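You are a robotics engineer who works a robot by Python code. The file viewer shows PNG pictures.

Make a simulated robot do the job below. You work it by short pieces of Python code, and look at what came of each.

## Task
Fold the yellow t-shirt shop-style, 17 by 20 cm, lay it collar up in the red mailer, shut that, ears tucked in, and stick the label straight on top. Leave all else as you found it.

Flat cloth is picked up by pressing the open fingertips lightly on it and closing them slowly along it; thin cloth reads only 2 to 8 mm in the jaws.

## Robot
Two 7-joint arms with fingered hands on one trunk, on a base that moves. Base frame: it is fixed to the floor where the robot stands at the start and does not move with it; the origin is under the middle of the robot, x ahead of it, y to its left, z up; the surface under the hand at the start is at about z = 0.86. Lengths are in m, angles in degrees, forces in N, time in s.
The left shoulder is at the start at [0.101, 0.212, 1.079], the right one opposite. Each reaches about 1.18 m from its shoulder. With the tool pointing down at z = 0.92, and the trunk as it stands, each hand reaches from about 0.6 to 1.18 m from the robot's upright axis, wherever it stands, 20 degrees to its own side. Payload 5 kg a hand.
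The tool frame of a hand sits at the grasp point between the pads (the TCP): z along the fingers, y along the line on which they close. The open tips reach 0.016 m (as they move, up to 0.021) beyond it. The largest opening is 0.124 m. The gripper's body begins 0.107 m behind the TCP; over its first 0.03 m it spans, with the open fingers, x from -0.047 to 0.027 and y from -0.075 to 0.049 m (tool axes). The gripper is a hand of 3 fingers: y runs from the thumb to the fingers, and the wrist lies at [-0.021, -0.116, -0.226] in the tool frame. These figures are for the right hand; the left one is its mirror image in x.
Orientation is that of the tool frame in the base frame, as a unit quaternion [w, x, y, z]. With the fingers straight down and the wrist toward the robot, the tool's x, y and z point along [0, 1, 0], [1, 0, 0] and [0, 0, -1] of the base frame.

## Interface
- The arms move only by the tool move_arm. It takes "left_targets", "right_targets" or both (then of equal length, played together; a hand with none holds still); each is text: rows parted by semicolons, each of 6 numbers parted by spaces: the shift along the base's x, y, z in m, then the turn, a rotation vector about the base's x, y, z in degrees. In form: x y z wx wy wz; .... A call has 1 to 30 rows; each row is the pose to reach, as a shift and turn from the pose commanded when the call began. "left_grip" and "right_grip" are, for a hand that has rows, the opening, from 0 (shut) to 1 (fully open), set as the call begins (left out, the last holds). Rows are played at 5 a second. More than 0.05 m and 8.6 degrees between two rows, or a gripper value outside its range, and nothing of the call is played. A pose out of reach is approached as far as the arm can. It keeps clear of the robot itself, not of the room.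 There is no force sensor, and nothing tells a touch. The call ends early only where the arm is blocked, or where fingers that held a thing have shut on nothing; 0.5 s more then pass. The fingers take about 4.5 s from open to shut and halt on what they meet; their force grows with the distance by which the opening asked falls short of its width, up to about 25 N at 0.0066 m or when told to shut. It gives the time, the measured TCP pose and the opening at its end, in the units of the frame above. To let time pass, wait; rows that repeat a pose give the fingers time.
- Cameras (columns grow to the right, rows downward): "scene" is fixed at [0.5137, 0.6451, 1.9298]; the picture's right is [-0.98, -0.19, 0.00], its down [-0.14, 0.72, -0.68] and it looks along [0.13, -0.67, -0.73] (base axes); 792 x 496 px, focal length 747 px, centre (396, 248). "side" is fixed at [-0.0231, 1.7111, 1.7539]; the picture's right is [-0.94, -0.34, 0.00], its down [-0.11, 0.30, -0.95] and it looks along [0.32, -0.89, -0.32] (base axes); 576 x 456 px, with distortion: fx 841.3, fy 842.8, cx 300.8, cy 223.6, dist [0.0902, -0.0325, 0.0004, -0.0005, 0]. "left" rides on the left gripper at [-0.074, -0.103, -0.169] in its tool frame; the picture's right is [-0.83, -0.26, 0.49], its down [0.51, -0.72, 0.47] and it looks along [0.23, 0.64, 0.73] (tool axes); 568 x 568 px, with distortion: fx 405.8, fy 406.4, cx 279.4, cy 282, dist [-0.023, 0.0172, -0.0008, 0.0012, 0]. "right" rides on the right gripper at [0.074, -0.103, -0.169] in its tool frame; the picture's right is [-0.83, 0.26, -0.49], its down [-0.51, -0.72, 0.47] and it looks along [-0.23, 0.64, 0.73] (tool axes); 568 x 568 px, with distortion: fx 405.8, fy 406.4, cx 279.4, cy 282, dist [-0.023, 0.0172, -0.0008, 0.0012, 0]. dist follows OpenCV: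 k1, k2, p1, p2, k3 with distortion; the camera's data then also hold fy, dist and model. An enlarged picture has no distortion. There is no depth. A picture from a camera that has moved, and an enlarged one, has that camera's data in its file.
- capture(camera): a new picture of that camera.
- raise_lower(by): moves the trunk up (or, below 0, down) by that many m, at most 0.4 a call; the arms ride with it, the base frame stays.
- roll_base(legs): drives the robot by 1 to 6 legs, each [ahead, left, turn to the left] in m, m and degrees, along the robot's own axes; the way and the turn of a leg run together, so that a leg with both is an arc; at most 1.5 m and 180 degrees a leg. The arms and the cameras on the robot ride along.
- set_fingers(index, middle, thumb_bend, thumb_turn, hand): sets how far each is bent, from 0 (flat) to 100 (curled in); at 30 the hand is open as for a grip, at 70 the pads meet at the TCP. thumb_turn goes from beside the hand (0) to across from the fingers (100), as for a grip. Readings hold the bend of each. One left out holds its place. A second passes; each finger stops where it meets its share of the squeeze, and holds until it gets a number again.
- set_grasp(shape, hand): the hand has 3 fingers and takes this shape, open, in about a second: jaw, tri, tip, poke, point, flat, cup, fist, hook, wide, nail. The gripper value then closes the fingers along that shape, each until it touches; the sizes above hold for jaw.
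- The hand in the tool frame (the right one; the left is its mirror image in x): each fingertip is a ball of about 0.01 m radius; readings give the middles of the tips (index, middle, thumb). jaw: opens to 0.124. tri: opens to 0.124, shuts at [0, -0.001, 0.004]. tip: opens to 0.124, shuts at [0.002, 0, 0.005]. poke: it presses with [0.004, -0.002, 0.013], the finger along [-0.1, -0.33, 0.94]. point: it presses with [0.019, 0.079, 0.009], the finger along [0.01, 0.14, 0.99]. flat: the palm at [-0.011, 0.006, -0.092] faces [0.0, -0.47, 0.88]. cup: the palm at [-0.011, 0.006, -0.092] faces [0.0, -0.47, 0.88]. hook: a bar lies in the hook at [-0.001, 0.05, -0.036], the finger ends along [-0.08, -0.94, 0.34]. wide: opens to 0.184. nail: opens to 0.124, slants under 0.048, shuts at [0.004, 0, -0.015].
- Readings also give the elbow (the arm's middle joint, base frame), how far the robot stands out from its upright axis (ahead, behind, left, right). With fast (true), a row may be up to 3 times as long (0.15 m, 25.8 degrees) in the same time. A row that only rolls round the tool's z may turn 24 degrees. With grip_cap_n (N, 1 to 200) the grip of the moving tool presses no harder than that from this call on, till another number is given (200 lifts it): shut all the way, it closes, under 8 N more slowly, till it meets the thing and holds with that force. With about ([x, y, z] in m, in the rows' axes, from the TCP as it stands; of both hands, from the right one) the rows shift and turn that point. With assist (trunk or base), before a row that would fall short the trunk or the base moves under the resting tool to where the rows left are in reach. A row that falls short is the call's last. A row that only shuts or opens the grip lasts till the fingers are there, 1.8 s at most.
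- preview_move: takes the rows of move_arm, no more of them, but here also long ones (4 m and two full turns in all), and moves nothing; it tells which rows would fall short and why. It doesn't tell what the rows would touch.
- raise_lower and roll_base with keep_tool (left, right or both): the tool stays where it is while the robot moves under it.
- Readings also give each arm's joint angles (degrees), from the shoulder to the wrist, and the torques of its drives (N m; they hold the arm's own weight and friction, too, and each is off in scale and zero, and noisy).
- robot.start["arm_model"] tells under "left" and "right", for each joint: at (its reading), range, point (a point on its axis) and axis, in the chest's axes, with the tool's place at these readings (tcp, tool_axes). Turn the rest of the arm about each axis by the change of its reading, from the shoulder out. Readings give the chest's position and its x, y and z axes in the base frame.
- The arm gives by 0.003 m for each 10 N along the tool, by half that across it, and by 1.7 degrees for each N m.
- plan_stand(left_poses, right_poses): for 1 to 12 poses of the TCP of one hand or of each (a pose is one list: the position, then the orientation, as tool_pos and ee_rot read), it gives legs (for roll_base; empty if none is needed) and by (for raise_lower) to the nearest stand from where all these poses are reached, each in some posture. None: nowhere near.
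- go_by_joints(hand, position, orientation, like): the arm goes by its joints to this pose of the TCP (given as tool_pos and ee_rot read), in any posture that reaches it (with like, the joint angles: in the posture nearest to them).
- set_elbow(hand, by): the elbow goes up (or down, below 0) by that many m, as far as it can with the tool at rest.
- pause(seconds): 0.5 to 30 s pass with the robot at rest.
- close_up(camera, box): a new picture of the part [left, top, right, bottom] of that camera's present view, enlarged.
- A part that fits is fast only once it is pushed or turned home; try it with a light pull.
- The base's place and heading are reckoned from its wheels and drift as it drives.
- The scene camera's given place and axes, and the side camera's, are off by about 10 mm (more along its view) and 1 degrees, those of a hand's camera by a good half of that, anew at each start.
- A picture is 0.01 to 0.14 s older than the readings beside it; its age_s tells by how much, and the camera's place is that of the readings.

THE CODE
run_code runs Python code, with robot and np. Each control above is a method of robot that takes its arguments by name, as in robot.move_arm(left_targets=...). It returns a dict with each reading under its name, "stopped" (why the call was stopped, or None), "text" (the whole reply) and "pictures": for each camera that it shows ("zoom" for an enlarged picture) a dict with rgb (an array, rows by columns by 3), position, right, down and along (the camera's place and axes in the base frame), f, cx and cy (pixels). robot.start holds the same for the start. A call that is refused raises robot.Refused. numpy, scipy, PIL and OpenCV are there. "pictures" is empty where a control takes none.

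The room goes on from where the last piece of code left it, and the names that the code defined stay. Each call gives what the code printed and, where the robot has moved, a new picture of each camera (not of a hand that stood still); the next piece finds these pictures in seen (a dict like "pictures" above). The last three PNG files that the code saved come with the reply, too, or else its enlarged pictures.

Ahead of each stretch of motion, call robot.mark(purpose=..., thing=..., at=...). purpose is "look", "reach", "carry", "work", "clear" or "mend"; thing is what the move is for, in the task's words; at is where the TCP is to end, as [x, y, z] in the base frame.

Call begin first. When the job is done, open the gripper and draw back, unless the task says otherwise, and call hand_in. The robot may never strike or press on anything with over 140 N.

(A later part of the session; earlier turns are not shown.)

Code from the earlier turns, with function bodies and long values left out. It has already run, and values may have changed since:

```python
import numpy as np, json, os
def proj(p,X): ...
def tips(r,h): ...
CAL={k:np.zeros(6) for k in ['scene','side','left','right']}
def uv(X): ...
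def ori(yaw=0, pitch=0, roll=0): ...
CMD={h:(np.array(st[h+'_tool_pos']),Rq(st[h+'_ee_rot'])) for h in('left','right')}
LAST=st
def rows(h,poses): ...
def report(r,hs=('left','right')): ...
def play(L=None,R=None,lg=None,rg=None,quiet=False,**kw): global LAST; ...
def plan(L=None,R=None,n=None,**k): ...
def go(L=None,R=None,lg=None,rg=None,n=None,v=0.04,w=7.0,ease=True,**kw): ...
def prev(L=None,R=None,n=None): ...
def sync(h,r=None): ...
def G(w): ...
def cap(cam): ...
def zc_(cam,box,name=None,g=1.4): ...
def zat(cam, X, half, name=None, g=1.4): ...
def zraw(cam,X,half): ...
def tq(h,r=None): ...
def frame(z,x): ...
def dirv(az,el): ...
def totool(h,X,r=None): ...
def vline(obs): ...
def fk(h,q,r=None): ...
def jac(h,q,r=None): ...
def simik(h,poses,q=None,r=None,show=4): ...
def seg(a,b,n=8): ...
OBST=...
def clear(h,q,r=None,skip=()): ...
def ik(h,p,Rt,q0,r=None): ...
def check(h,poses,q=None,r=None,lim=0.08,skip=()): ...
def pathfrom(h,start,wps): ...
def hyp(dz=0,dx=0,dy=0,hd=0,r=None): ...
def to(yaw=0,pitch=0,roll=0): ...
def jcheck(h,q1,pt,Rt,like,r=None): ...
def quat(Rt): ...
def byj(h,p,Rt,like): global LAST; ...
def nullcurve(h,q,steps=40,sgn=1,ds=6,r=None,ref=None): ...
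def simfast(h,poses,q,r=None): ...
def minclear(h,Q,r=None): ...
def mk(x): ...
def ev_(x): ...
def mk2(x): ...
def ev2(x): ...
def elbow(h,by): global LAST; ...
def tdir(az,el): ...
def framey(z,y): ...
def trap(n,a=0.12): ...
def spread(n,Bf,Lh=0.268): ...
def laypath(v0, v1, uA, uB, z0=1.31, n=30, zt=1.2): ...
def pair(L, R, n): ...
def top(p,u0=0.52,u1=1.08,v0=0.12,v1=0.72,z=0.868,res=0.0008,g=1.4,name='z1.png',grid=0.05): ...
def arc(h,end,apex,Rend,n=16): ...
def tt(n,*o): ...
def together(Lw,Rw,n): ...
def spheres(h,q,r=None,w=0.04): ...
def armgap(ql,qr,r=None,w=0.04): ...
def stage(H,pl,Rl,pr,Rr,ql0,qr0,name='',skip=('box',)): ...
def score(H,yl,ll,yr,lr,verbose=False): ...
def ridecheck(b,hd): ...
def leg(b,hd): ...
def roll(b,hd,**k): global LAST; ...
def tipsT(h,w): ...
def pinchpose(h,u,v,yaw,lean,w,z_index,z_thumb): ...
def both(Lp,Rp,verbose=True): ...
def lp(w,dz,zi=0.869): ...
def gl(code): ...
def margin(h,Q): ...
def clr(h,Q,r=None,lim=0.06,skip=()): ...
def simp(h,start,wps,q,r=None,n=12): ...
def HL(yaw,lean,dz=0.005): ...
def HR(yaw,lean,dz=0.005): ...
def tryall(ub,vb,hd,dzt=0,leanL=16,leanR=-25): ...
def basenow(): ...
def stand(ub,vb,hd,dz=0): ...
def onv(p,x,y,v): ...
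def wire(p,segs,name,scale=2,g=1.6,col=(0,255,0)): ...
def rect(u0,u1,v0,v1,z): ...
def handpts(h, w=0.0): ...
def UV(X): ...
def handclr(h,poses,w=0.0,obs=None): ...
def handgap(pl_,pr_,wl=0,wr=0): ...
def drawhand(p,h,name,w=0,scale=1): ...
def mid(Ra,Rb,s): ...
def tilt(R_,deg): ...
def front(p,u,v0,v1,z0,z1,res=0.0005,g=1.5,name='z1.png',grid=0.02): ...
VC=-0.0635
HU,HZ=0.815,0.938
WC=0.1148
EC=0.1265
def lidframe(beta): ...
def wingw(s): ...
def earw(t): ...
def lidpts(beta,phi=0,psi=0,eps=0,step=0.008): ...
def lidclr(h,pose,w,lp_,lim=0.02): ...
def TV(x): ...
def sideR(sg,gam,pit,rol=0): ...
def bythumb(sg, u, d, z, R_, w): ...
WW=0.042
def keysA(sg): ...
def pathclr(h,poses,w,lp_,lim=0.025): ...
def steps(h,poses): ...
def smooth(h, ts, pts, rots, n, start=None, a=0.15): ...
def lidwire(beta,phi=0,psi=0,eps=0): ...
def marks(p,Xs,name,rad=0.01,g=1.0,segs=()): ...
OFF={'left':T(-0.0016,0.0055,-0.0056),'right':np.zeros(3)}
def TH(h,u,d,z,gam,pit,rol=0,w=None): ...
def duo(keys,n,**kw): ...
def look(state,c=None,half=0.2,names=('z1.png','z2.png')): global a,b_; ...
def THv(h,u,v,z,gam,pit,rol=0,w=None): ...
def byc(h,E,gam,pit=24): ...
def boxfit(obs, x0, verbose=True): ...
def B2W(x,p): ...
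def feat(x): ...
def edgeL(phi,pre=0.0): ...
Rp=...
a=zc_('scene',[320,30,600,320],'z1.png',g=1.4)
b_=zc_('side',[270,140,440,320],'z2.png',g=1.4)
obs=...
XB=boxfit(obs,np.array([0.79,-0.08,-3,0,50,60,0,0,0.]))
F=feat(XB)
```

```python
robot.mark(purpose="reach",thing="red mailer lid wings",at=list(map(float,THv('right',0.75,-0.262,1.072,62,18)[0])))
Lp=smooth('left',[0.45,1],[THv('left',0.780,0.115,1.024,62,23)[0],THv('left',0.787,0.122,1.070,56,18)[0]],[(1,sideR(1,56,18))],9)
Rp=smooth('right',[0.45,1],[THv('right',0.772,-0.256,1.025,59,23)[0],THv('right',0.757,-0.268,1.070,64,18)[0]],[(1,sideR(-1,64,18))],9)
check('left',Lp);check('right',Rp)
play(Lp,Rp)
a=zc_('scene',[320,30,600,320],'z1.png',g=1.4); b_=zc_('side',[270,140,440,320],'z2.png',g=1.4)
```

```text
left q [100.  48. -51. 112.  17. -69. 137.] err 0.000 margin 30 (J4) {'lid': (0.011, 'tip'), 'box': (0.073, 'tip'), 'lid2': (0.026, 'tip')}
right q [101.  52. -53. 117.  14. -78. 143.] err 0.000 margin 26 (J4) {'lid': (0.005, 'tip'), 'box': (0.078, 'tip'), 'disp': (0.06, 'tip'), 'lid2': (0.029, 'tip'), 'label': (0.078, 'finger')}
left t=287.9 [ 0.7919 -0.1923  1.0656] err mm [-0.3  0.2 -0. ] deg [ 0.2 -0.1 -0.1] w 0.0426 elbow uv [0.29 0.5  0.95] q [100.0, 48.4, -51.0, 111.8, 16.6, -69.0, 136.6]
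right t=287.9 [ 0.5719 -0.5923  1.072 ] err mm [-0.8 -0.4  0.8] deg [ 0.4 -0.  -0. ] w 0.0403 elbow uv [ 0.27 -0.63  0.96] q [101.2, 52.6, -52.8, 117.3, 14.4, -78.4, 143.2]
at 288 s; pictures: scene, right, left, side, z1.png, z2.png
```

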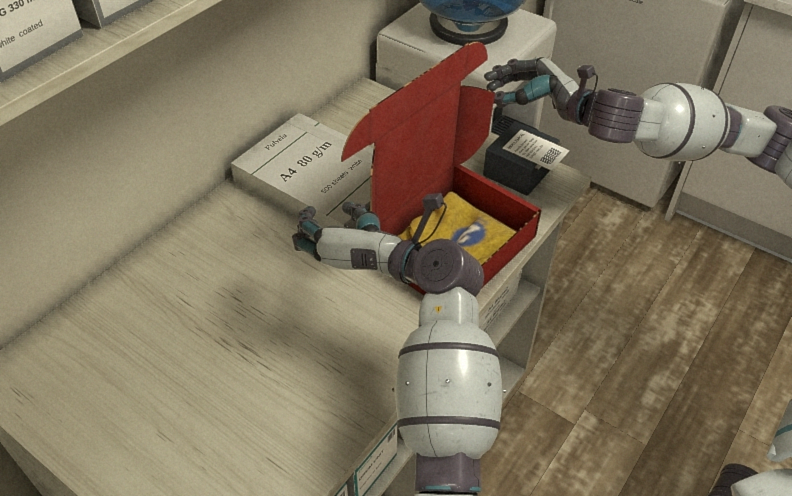

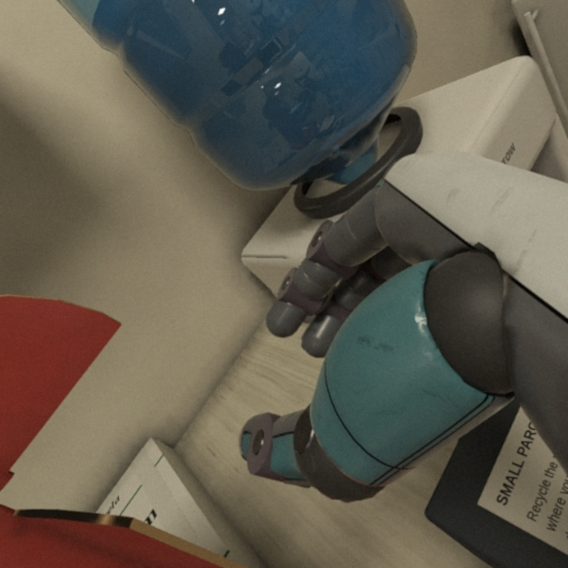

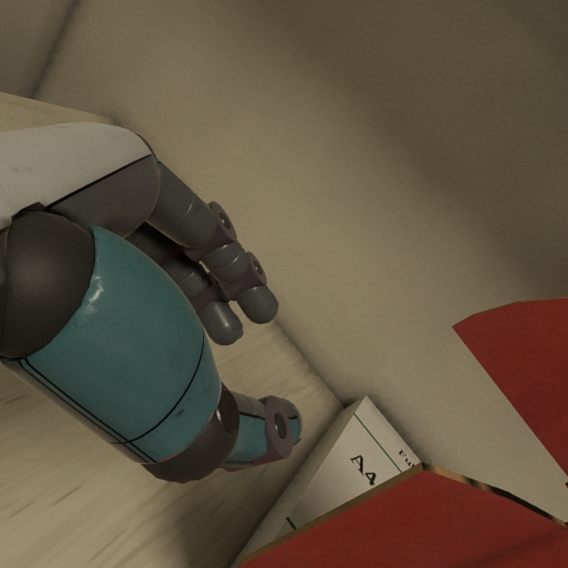

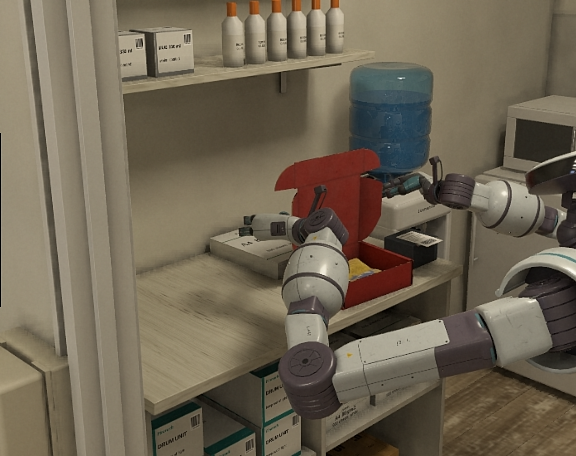

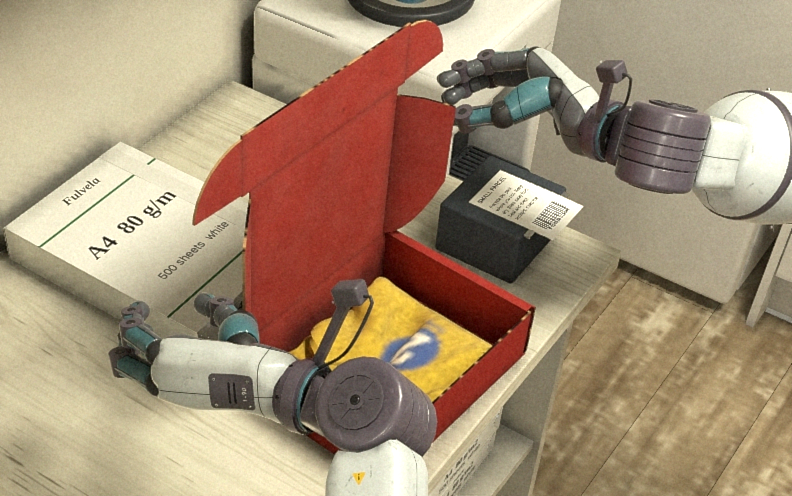

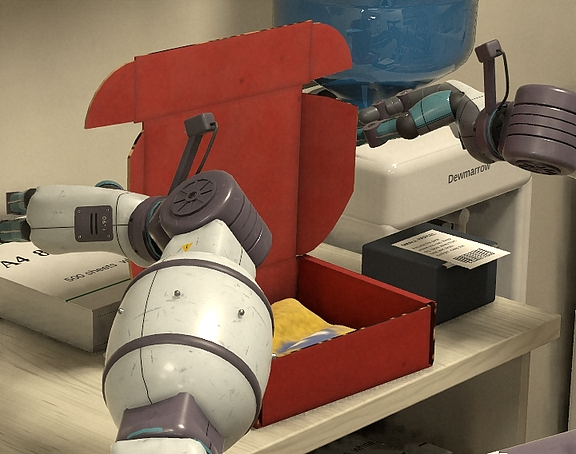

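```python
from PIL import Image
ps={c:cap(c) for c in ['scene','side','left','right']}
W=Image.new('RGB',(1368,496+568))
W.paste(Image.fromarray(ps['scene']['rgb']),(0,0)); W.paste(Image.fromarray(ps['side']['rgb']),(792,0))
W.paste(Image.fromarray(ps['left']['rgb']),(0,496)); W.paste(Image.fromarray(ps['right']['rgb']),(600,496))
W.save('all.png')
a=zc_('scene',[320,30,600,320],'z1.png')
b_=zc_('side',[270,140,440,320],'z2.png')
import dis
print(feat(XB))
```

```text
{'FL top': array([ 0.5749, -0.1899,  0.937 ]), 'FL bottom': array([ 0.5754, -0.189 ,  0.862 ]), 'BL top': array([ 0.7519, -0.2933,  0.937 ]), 'BL bottom': array([ 0.7524, -0.2924,  0.862 ]), 'flap top L': array([ 0.7447, -0.2914,  1.2159]), 'notch L': array([ 0.7405, -0.3048,  1.136 ]), 'wing top L': array([ 0.7203, -0.2443,  1.1233]), 'wing knee L': array([ 0.7216, -0.245 ,  1.0213]), 'ear tip L': array([ 0.7777, -0.2354,  1.1509]), 'FR top': array([ 0.4432, -0.4152,  0.937 ]), 'FR bottom': array([ 0.4427, -0.4161,  0.862 ]), 'BR top': array([ 0.6202, -0.5186,  0.937 ]), 'BR bottom': array([ 0.6197, -0.5195,  0.862 ]), 'flap top R': array([ 0.6151, -0.5133,  1.2159]), 'notch R': array([ 0.6247, -0.5031,  1.136 ]), 'wing top R': array([ 0.5611, -0.4984,  1.1231]), 'wing knee R': array([ 0.5624, -0.4992,  1.0211]), 'ear tip R': array([ 0.5847, -0.5708,  1.151 ])}
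at 288 s; pictures: all.png, z1.png, z2.png
```

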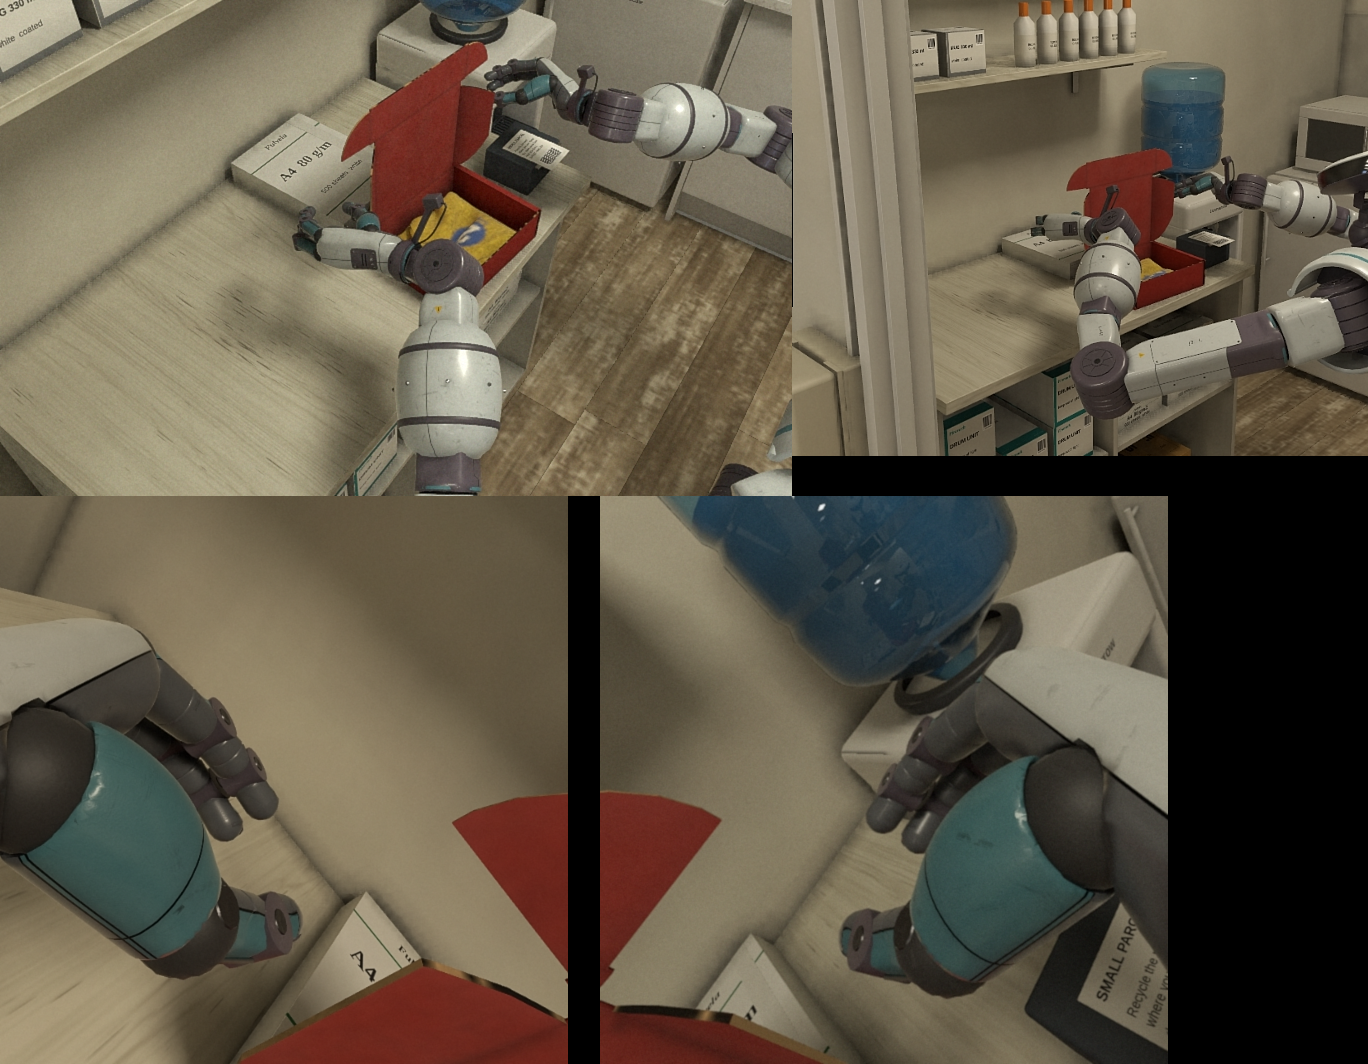

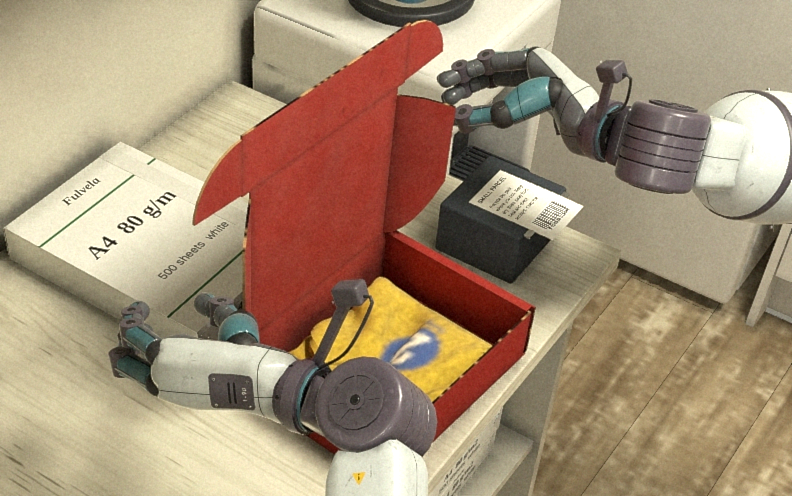

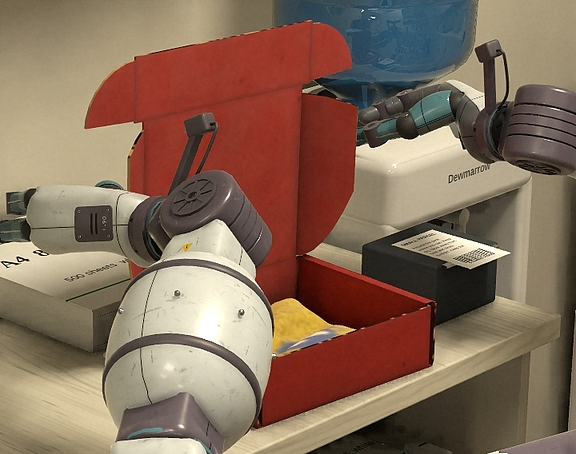

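```python
obs=[('wing top R',a,454,107),('wing top R',b_,357,107),('wing top L',a,245,238),('wing top L',b_,129,152),
('FR top',a,533,309),('FR top',b_,436,302),('FR bottom',b_,433,365),('BR top',a,392,231),('BR top',b_,303,255),
('ear tip L',a,193,222),('ear tip L',b_,85,127),('flap top L',a,241,138),('flap top L',b_,135,57),('flap top R',a,409,22),('flap top R',b_,312,21),
('ear tip L',ps['left'],453,327),('ear tip R',ps['right'],120,324),('wing top L',ps['left'],420,465),('wing top R',ps['right'],135,519),('ear tip R',b_,352,65),('ear tip R',a,443,50)]
XB=boxfit(obs,XB)
print(XB)
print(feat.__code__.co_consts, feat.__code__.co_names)
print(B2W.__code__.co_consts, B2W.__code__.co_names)
print(lidframe(0),lidframe(30))
print(sideR(1,0,0), sideR(1,56,18))
print(TH('left',0.787,0.1855,1.07,56,18))
print(CMD)
print(OFF,WW,VC,HZ)
```

```text
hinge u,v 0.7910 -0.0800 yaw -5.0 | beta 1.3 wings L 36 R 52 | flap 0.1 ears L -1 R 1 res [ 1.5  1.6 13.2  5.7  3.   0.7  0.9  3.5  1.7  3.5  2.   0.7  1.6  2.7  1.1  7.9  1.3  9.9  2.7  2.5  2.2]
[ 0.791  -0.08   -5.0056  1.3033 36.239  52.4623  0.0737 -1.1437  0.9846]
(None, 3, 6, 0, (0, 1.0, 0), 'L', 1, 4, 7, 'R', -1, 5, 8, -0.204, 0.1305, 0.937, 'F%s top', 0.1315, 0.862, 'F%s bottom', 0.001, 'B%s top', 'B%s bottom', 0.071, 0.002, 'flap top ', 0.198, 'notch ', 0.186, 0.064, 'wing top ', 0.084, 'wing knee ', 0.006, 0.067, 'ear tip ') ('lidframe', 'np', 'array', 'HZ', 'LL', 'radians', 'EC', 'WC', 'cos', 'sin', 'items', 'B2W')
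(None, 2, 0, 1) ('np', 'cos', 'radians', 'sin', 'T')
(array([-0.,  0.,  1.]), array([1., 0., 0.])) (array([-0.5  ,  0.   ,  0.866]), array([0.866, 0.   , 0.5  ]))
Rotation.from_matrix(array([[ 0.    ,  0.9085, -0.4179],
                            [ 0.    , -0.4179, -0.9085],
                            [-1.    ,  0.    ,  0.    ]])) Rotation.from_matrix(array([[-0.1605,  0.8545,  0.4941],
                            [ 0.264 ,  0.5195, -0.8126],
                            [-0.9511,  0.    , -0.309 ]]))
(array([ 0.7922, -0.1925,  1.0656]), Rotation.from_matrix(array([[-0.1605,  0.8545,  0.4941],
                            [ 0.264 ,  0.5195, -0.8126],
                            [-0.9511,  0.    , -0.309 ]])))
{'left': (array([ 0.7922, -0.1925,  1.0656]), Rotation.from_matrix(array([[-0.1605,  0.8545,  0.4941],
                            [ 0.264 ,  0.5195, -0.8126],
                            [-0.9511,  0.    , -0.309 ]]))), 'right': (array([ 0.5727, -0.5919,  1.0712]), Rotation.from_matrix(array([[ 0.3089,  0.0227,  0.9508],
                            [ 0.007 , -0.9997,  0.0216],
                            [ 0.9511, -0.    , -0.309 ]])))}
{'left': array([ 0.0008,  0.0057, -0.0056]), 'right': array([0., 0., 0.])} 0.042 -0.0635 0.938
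at 288 s; pictures: none, as the robot has not moved
```

```python
hp=handpts('left',0.042)
print(type(hp), [np.shape(x) for x in hp] if isinstance(hp,tuple) else np.shape(hp))
print(np.round(np.c_[hp[0],hp[1]],3) if isinstance(hp,tuple) else np.round(hp,3))
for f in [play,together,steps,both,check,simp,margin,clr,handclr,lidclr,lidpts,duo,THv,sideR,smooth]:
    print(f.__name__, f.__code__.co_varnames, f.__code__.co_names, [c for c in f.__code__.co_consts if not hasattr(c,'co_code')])
print(OBST.keys() if hasattr(OBST,'keys') else OBST)
```

```text
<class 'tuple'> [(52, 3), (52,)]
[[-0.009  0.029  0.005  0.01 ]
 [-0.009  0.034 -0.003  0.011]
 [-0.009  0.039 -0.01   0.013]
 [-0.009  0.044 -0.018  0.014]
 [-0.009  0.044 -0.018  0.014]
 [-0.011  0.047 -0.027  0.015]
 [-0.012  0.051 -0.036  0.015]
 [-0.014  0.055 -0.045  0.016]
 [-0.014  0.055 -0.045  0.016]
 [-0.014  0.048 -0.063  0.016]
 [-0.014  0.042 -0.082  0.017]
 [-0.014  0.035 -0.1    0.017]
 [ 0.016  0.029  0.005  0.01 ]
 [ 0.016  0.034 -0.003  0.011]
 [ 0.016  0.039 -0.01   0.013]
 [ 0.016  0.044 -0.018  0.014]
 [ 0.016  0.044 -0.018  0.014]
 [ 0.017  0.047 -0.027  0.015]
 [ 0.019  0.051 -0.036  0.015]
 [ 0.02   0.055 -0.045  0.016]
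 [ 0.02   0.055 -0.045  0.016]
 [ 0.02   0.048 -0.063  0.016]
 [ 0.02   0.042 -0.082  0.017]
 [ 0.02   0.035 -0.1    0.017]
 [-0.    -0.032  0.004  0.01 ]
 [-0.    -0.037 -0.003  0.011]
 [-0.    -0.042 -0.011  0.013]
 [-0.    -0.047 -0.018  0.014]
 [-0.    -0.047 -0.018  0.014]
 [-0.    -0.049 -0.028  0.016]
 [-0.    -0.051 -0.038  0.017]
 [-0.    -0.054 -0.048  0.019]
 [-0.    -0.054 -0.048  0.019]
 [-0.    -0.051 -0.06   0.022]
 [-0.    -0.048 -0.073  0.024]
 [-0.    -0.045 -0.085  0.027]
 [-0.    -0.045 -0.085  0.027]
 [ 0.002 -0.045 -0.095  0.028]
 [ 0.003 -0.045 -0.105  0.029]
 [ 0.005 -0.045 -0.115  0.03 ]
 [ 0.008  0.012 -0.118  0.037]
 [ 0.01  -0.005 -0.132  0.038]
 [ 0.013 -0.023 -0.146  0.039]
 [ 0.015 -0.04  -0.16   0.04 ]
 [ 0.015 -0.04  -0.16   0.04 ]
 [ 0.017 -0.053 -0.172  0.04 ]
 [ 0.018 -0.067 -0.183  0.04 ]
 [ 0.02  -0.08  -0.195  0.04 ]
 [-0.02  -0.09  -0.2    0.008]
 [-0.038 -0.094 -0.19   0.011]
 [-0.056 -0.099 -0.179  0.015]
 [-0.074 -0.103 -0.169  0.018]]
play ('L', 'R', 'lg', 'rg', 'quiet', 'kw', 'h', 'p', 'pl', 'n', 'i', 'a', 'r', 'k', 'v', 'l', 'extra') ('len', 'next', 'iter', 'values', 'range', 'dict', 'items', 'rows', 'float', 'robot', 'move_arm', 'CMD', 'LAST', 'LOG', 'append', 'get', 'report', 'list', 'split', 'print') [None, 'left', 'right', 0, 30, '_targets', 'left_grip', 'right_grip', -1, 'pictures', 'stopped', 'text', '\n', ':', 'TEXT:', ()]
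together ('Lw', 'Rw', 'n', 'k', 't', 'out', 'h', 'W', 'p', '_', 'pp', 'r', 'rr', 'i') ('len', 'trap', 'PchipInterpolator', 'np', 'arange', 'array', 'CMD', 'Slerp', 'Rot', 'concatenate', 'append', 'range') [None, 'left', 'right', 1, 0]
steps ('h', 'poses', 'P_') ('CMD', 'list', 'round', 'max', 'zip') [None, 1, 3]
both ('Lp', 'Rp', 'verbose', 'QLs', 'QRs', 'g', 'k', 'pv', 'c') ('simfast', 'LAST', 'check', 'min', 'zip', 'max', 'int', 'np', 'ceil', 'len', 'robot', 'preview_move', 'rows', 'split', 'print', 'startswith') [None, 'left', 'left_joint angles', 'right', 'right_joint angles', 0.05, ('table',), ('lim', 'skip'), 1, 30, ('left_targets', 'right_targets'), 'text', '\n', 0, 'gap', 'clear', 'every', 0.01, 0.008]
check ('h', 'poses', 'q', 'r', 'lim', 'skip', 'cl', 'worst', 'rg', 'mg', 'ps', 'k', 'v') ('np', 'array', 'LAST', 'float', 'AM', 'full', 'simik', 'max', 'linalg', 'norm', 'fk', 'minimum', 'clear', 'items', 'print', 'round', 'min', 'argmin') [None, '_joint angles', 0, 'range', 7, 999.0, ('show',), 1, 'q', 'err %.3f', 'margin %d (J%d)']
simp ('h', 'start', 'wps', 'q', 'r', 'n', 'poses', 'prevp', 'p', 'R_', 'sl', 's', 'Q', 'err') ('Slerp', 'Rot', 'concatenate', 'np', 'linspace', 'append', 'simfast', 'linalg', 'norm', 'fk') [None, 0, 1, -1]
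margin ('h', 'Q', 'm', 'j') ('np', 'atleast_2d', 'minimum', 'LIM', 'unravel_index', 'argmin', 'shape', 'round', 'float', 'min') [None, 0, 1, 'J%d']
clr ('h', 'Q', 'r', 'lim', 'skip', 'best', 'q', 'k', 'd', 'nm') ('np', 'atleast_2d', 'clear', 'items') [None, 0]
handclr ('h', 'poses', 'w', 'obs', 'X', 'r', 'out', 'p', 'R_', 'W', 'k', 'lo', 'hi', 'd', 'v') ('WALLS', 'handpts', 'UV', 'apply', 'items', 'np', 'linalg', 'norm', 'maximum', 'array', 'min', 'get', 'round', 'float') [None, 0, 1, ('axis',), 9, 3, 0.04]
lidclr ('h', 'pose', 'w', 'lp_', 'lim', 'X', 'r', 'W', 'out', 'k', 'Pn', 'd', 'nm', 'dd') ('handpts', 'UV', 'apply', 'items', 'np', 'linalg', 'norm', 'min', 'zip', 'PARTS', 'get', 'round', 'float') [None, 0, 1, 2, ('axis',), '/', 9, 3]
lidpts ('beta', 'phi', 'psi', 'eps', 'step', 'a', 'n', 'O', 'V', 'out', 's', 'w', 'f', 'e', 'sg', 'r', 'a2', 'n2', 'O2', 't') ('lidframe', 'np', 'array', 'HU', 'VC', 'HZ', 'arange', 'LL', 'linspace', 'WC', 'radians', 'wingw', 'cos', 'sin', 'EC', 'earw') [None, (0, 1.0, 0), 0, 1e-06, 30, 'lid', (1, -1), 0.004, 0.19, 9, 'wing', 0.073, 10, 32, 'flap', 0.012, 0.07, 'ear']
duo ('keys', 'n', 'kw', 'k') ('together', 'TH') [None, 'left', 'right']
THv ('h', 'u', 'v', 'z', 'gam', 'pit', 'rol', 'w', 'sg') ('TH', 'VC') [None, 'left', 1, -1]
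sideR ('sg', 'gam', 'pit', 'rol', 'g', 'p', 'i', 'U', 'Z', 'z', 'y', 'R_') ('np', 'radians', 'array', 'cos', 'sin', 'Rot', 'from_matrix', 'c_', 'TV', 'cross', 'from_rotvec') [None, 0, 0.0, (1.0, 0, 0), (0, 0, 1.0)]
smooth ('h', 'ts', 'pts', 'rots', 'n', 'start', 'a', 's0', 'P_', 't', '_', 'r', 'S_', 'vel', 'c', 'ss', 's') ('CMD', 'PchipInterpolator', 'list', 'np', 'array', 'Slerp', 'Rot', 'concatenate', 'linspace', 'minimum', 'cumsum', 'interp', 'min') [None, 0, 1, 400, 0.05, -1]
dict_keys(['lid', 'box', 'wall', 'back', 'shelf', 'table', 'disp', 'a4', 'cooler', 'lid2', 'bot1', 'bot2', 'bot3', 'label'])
at 288 s; pictures: none, as the robot has not moved
```

```python
from scipy.spatial.transform import Rotation as Rot, Slerp
RHO=0.0105
def wingpose(h,xb,phi,gam,ell=0.011,gap=0.0,r=None,z=1.07,pit=18,w=0.042):
    """thumb on the wing of the upright lid. xb=(uh,vh,yaw,beta). r None: edge contact, else tip contact at r"""
    sg=1 if h=='left' else -1
    f=np.radians(phi); e=np.array([-np.sin(f),np.cos(f)]); n=np.array([np.cos(f),np.sin(f)])
    C=np.array([-(z-HZ)*np.tan(np.radians(xb[3])),WC])
    g=np.radians(gam+16.7); td=np.array([np.sin(g),-np.cos(g)]); m=np.array([np.cos(g),np.sin(g)])
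    if r is None: P=C+0.064*e+0.0015*n+(RHO+gap)*m+ell*td
    else: P=C+r*e+(RHO+0.0015+gap)*n
    X=uv(B2W(xb,(P[0],sg*P[1],z)))
    return THv(h,X[0],X[1],z,gam+sg*xb[2],pit,0,w),X
x0=np.array([0.791,-0.080,-5.0,1.3]); x1=np.array([0.803,-0.068,0.0,1.0])
keys=[(0.0,36,52,60,None,0.006),(0.0,36,52,60,None,0.0),(0.05,52,66,60,None,0),(0.3,67,78,60,None,0),(0.65,80,85,56,0.0517,0),(1.0,95,95,45,0.047,0)]
Lw=[];Rw=[]
for t,fl,fr,g,r,gap in keys:
    xb=x0+(x1-x0)*t
    pl,XL=wingpose('left',xb,fl,g,gap=gap,r=r); pr,XR=wingpose('right',xb,fr,g,gap=gap,r=r)
    Lw.append(pl);Rw.append(pr); print(np.round(XL,4),np.round(XR,4))
print(tips(LAST,'left'),tips(LAST,'right'))
Lp,Rp=together(Lw,Rw,18)
print(steps('left',Lp),steps('right',Rp))
both(Lp,Rp)
```

```text
[0.782  0.1025 1.07  ] [ 0.7384 -0.245   1.07  ]
[0.7801 0.0968 1.07  ] [ 0.7376 -0.239   1.07  ]
[0.7659 0.0864 1.07  ] [ 0.7317 -0.2248  1.07  ]
[0.7558 0.0751 1.07  ] [ 0.7344 -0.2102  1.07  ]
[0.7516 0.0649 1.07  ] [ 0.7418 -0.2018  1.07  ]
[0.7528 0.0547 1.07  ] [ 0.7528 -0.1907  1.07  ]
[[ 0.8218 -0.1828  1.0722]
 [ 0.8175 -0.1765  1.0507]
 [ 0.7658 -0.2109  1.0648]] [[ 0.58   -0.6235  1.0775]
 [ 0.5726 -0.6235  1.0553]
 [ 0.5751 -0.5597  1.0709]]
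(np.float64(0.008), np.float64(3.5)) (np.float64(0.011), np.float64(4.8))
left q [100.  47. -52. 115.  21. -64. 133.] err 0.000 margin 26 (J4) {'lid': (0.002, 'tip'), 'lid2': (0.005, 'tip')}
right q [102.  51. -54. 115.  24. -61. 135.] err 0.000 margin 22 (J4) {'lid': (0.002, 'tip'), 'lid2': (0.002, 'tip')}
gap (0.234, 'tip', 'tip') clear 0.002 every row is in reach
at 288 s; pictures: scene, side
```

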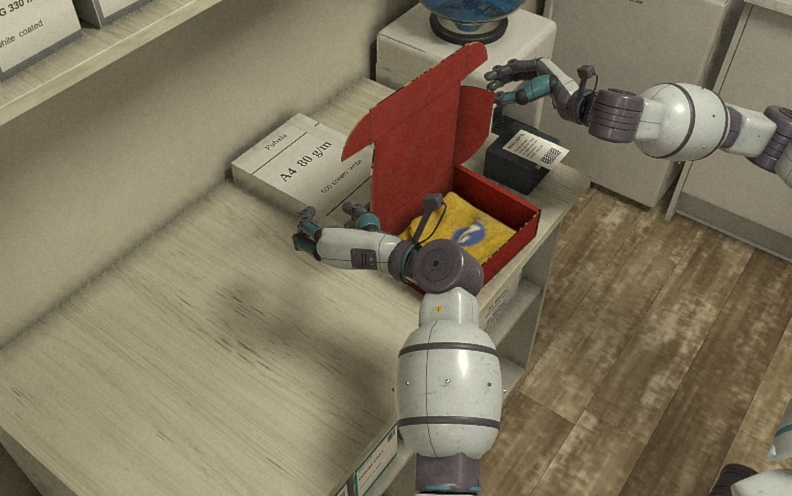

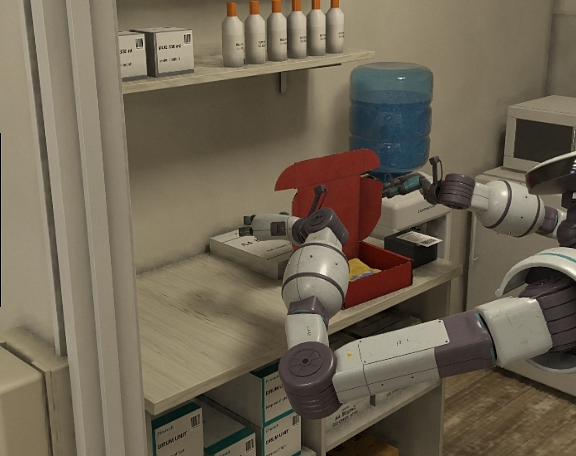

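```python
robot.mark(purpose='work',thing='mailer lid wings',at=[float(v) for v in Lp[-1][0]])
play(Lp,Rp)
a=zc_('scene',[320,30,600,320],'z1.png')
b_=zc_('side',[270,140,440,320],'z2.png')
```

```text
left t=291.9 [ 0.7361 -0.2435  1.0664] err mm [-0.2  1.1  0.8] deg [ 0.2 -0.2  0.1] w 0.0432 elbow uv [0.29 0.49 0.94] q [100.1, 47.3, -51.5, 114.9, 21.5, -64.1, 133.1]
right t=291.9 [ 0.6104 -0.5199  1.0716] err mm [-1.4 -0.8  0.4] deg [-0.2  0.2  0.3] w 0.0409 elbow uv [ 0.28 -0.62  0.96] q [102.1, 51.6, -53.4, 114.8, 24.3, -61.1, 133.9]
at 292 s; pictures: scene, right, left, side, z1.png, z2.png
```

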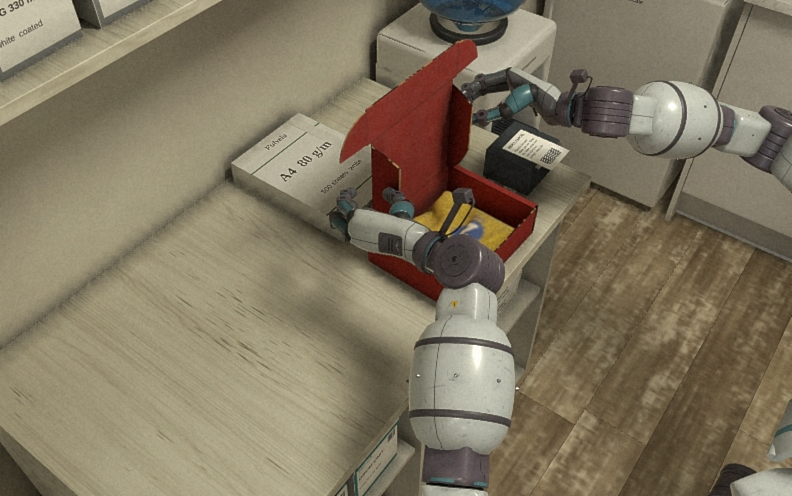

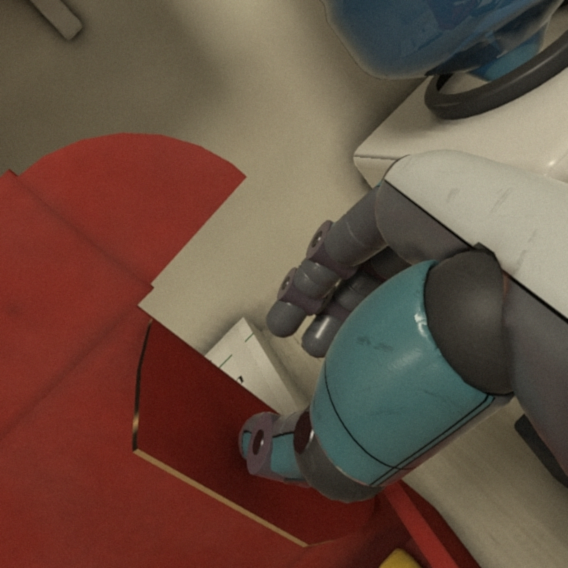

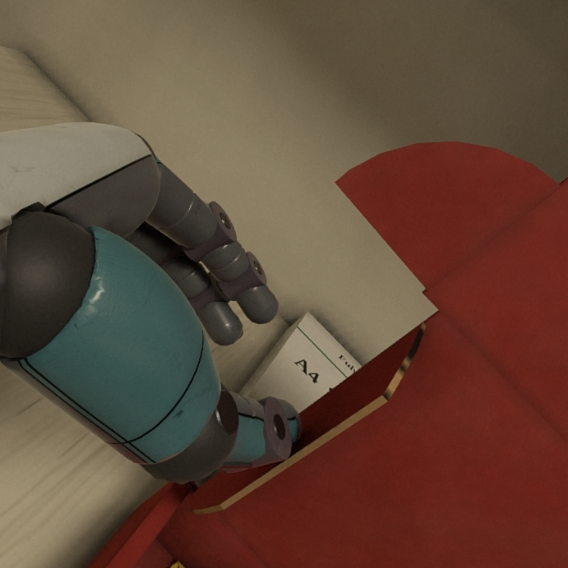

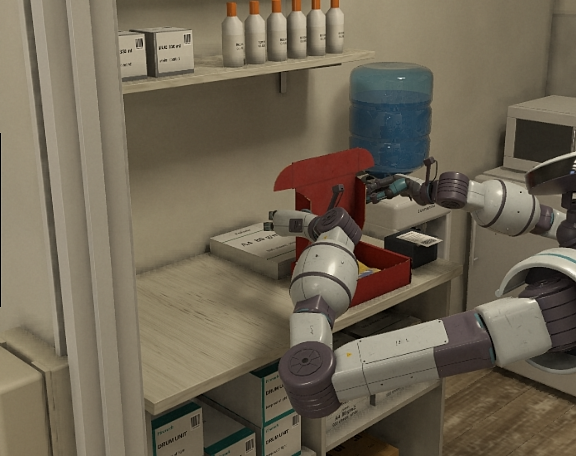

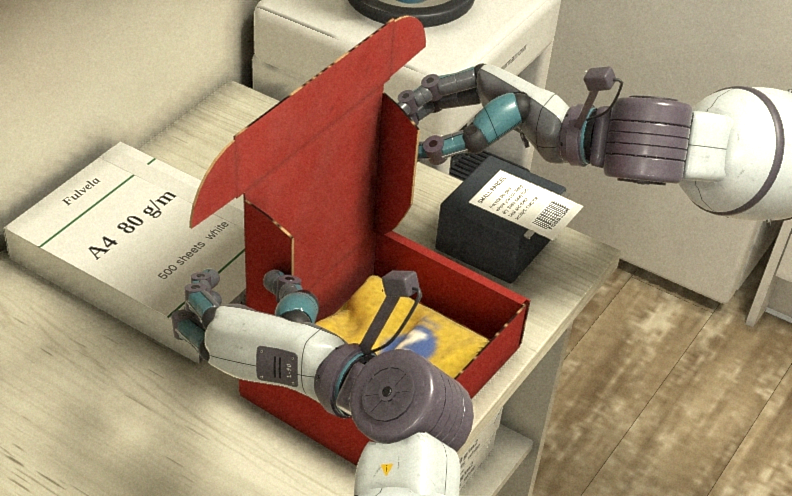

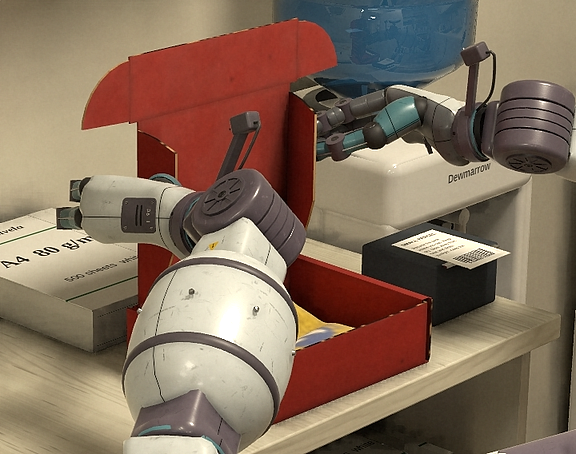

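```python
pl_,pr_=seen['left'],seen['right']
obs=[('wing top R',a,417,124),('wing top R',b_,316,114),('wing top L',a,292,235),('wing top L',b_,175,152),
('FR top',a,529,300),('FR top',b_,432,298),('FR bottom',b_,429,361),('BL bottom',a,241,394),
('ear tip L',a,190,226),('ear tip L',b_,82,128),('flap top L',a,236,137),('flap top L',b_,129,56),('flap top R',a,391,18),('flap top R',b_,297,19),
('ear tip L',pl_,336,182),('ear tip R',pr_,246,177),('wing top L',pl_,385,399),('wing top R',pr_,134,450),('ear tip R',b_,337,64),('ear tip R',a,425,47),
('wing knee R',pr_,305,546),('wing knee L',pl_,222,508),('flap top R',pr_,11,170),('flap top L',pl_,566,178)]
XB=boxfit(obs,np.array([0.803,-0.068,0,1,95,95,0,0,0]))
def inbox(x,X):
    """base point -> (du,dv,z) in box frame"""
    p=uv(X); c,s=np.cos(np.radians(x[2])),np.sin(np.radians(x[2])); d=p[:2]-x[:2]
    return np.array([c*d[0]+s*d[1],-s*d[0]+c*d[1],X[2]])
for h in ['left','right']:
    t=tips(LAST,h)-OFF[h]
    print(h,[np.round(inbox(XB,X),4) for X in t])
```

```text
hinge u,v 0.7944 -0.0737 yaw -1.6 | beta 0.4 wings L 82 R 111 | flap -1.7 ears L -3 R 1 res [9.7 2.7 7.4 3.3 1.4 0.7 0.7 6.4 4.2 2.6 3.7 2.6 3.5 1.  9.4 0.2 5.2 1.4 1.9 1.4 2.3 7.1 2.8 6.2]
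left [array([-0.0002,  0.171 ,  1.0786]), array([-0.0061,  0.1759,  1.0572]), array([-0.0461,  0.1289,  1.0702])]
right [array([ 0.0092, -0.1601,  1.0773]), array([ 0.0041, -0.1656,  1.0551]), array([-0.0391, -0.1204,  1.0697])]
at 292 s; pictures: none, as the robot has not moved
```

```python
from scipy.optimize import least_squares
def lidpt(x,sg,s,d=None,r=None,phi=None):
    b=np.radians(x[3]); A=np.array([-np.sin(b),0,np.cos(b)]); N=np.array([np.cos(b),0,np.sin(b)]); V=np.array([0,sg,0.])
    P=np.array([0,0,HZ])+s*A
    if r is None: P=P+d*V
    else:
        f=np.radians(phi); P=P+WC*V+r*(np.cos(f)*V-np.sin(f)*N)
    return B2W(x,P)
def inlid(x,sg,X):
    p=inbox(x,X)-np.array([0,0,HZ]); b=np.radians(x[3]); A=np.array([-np.sin(b),0,np.cos(b)]); N=np.array([np.cos(b),0,np.sin(b)])
    return np.array([p@A,p@N,sg*p[1]])   # s, n (behind/above), d
def localfit(h,pic,ob,x0,phi0,touch=True):
    sg=1 if h=='left' else -1; tip=tips(LAST,h)[2]
    def res(z):
        x=z[:4]; out=[]
        for k,(px,py) in ob.items():
            X={'top':lambda:lidpt(x,sg,0.186,r=0.064,phi=z[4]),'knee':lambda:lidpt(x,sg,0.084,r=0.064,phi=z[4]),'notch':lambda:lidpt(x,sg,0.207,d=WC+0.0015),
               'ear':lambda:lidpt(x,sg,0.213,d=EC+0.067),'flap':lambda:lidpt(x,sg,0.278,d=EC+0.002),'root':lambda:lidpt(x,sg,0.198,d=WC)}[k]()
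            out+=list((np.array(proj(pic,X))-[px,py])/3)
        s,n,d=inlid(x,sg,tip); f=np.radians(z[4])
        if touch: out.append((n*np.cos(f)+(d-WC)*np.sin(f)-0.012)/0.001)
        out+=[(x[2]-x0[2])/1.0,(x[3]-x0[3])/1.0]
        return out
    r=least_squares(res,np.r_[x0[:4],phi0]); z=r.x
    s,n,d=inlid(z,sg,tip); f=np.radians(z[4])
    print(h,np.round(z,4),'tip s,n,d',np.round([s,n,d],4),'r %.4f gap %.4f'%(-n*np.sin(f)+(d-WC)*np.cos(f),n*np.cos(f)+(d-WC)*np.sin(f)),'res',np.round(r.fun,1))
    return z
for tc in [False,True]:
    zl=localfit('left',pl_,{'top':(385,399),'knee':(222,508),'ear':(336,182),'flap':(566,178),'root':(424,324)},XB,85,tc)
    zr=localfit('right',pr_,{'top':(134,450),'knee':(305,546),'ear':(246,177),'flap':(11,170),'root':(151,319)},XB,105,tc)
```

```text
Traceback (most recent call last):
  File "code199", line 29, in <module>
    zl=localfit('left',pl_,{'top':(385,399),'knee':(222,508),'ear':(336,182),'flap':(566,178),'root':(424,324)},XB,85,tc)
  File "code199", line 24, in localfit
    r=least_squares(res,np.r_[x0[:4],phi0]); z=r.x
ValueError: setting an array element with a sequence. The requested array has an inhomogeneous shape after 1 dimensions. The detected shape was (7,) + inhomogeneous part.
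at 292 s; pictures: none, as the robot has not moved
```

```python
print(proj(pl_,lidpt(XB,1,0.2,d=0.1)))
def localfit(h,pic,ob,x0,phi0,touch=True):
    sg=1 if h=='left' else -1; tip=tips(LAST,h)[2]
    def res(z):
        x=z[:4]; out=[]
        for k,(px,py) in ob.items():
            X={'top':lambda:lidpt(x,sg,0.186,r=0.064,phi=z[4]),'knee':lambda:lidpt(x,sg,0.084,r=0.064,phi=z[4]),'notch':lambda:lidpt(x,sg,0.207,d=WC+0.0015),
               'ear':lambda:lidpt(x,sg,0.213,d=EC+0.067),'flap':lambda:lidpt(x,sg,0.278,d=EC+0.002),'root':lambda:lidpt(x,sg,0.198,d=WC)}[k]()
            out+=list((np.ravel(proj(pic,X))[:2]-[px,py])/3)
        s,n,d=inlid(x,sg,tip); f=np.radians(z[4])
        if touch: out.append((n*np.cos(f)+(d-WC)*np.sin(f)-0.012)/0.001)
        out+=[(x[2]-x0[2])/1.0,(x[3]-x0[3])/1.0]
        return out
    r=least_squares(res,np.r_[x0[:4],phi0]); z=r.x
    s,n,d=inlid(z,sg,tip); f=np.radians(z[4])
    print(h,np.round(z,4),'tip s,n,d',np.round([s,n,d],4),'r %.4f gap %.4f'%(-n*np.sin(f)+(d-WC)*np.cos(f),n*np.cos(f)+(d-WC)*np.sin(f)),'res',np.round(r.fun,1))
    return z
for tc in [False,True]:
    zl=localfit('left',pl_,{'top':(385,399),'knee':(222,508),'ear':(336,182),'flap':(566,178),'root':(424,324)},XB,85,tc)
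    zr=localfit('right',pr_,{'top':(134,450),'knee':(305,546),'ear':(246,177),'flap':(11,170),'root':(151,319)},XB,105,tc)
print(CAL)
```

```text
[[466.6619 348.0595]]
left [ 0.7876 -0.0649 -1.5766  0.5278 84.9991] tip s,n,d [ 0.127  -0.0396  0.1258] r 0.0404 gap 0.0075 res [ 0.4 -0.1 -0.4 -0.1 -0.  -0.9  1.2 -1.2  1.8 -0.8 -0.   0.2]
right [  0.793   -0.0732  -1.6224   0.292  111.3806] tip s,n,d [ 0.1319 -0.0368  0.1209] r 0.0320 gap 0.0191 res [ 0.1  0.6  0.2 -0.2 -0.1  0.1  1.3  0.7 -0.4 -0.2 -0.1 -0.1]
left [ 0.789  -0.0657 -1.5506  0.709  85.8537] tip s,n,d [ 0.1271 -0.0407  0.1266] r 0.0414 gap 0.0088 res [ 1.5  0.8  0.8  0.3  0.4 -0.5  1.5 -0.8  2.2 -0.7 -3.2  0.   0.3]
right [  0.7877  -0.0746  -1.4286  -0.3911 110.3256] tip s,n,d [ 0.1315 -0.0336  0.1193] r 0.0299 gap 0.0158 res [ 1.4  0.5  2.4  1.1  1.  -0.5  1.8 -0.1  0.4 -0.2  3.8  0.1 -0.8]
{'scene': array([-0.003 , -0.0074, -0.0076,  0.0053,  0.0007,  0.0036]), 'side': array([ 0.0078, -0.0065,  0.005 , -0.0029,  0.0008, -0.0122]), 'left': array([ 0.004 ,  0.0071,  0.006 ,  0.0039, -0.0005,  0.0107]), 'right': array([ 0.0062, -0.0032, -0.01  ,  0.0029, -0.0012,  0.0061])}
at 292 s; pictures: none, as the robot has not moved
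```

```python
def wingsegs(x,sg,phi):
    P=[lidpt(x,sg,0.198,d=WC),lidpt(x,sg,0.186,r=0.064,phi=phi),lidpt(x,sg,0.084,r=0.064,phi=phi),lidpt(x,sg,0.0,d=WC),lidpt(x,sg,0.198,d=WC)]
    return list(zip(P[:-1],P[1:]))
marks(pl_,tips(LAST,'left'),'m1.png',segs=wingsegs(zl,1,zl[4]),g=1.5)
marks(pr_,tips(LAST,'right'),'m2.png',segs=wingsegs(zr,-1,zr[4]),g=1.5)
print(LAST['left_fingertips'],LAST['right_fingertips'],LAST['left_joint torques'],LAST['right_joint torques'])
```

```text
[[-0.0085, 0.0305, 0.005], [0.0143, 0.03, 0.0044], [0.0007, -0.0316, 0.0033]] [[0.0077, 0.0313, 0.0053], [-0.0157, 0.0313, 0.0051], [-0.0007, -0.0311, 0.0038]] [38.32, 6.4, 15.62, 5.84, -0.76, 1.48, 0.19] [34.32, 3.72, 17.7, 3.62, -1.07, 1.89, -0.22]
at 292 s; pictures: m1.png, m2.png
```

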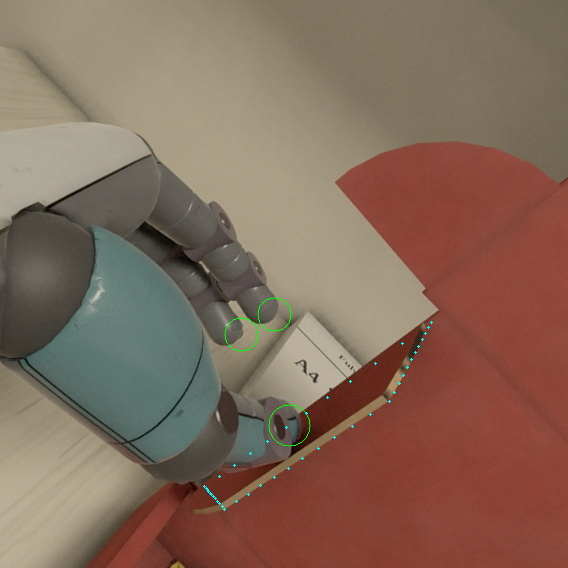

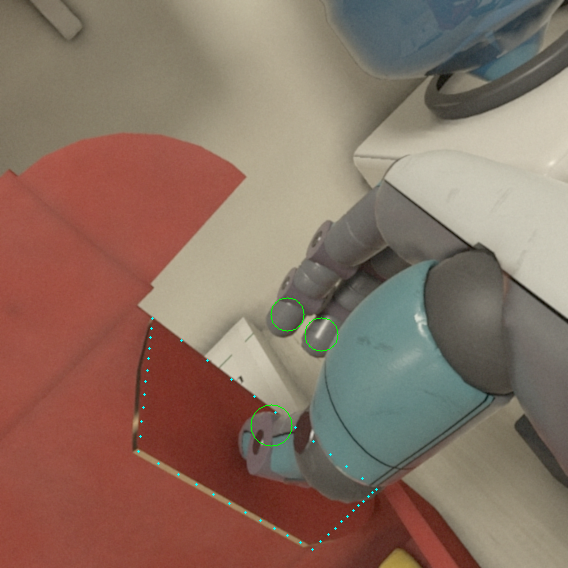

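```python
Fx=feat(XB)
s1=zat('side',(Fx['FR top']+Fx['FR bottom'])/2,0.06,'z1.png',g=1.8)
s2=zat('scene',Fx['FR top'],0.07,'z2.png',g=1.8)
```

```text
at 292 s; pictures: z1.png, z2.png
```

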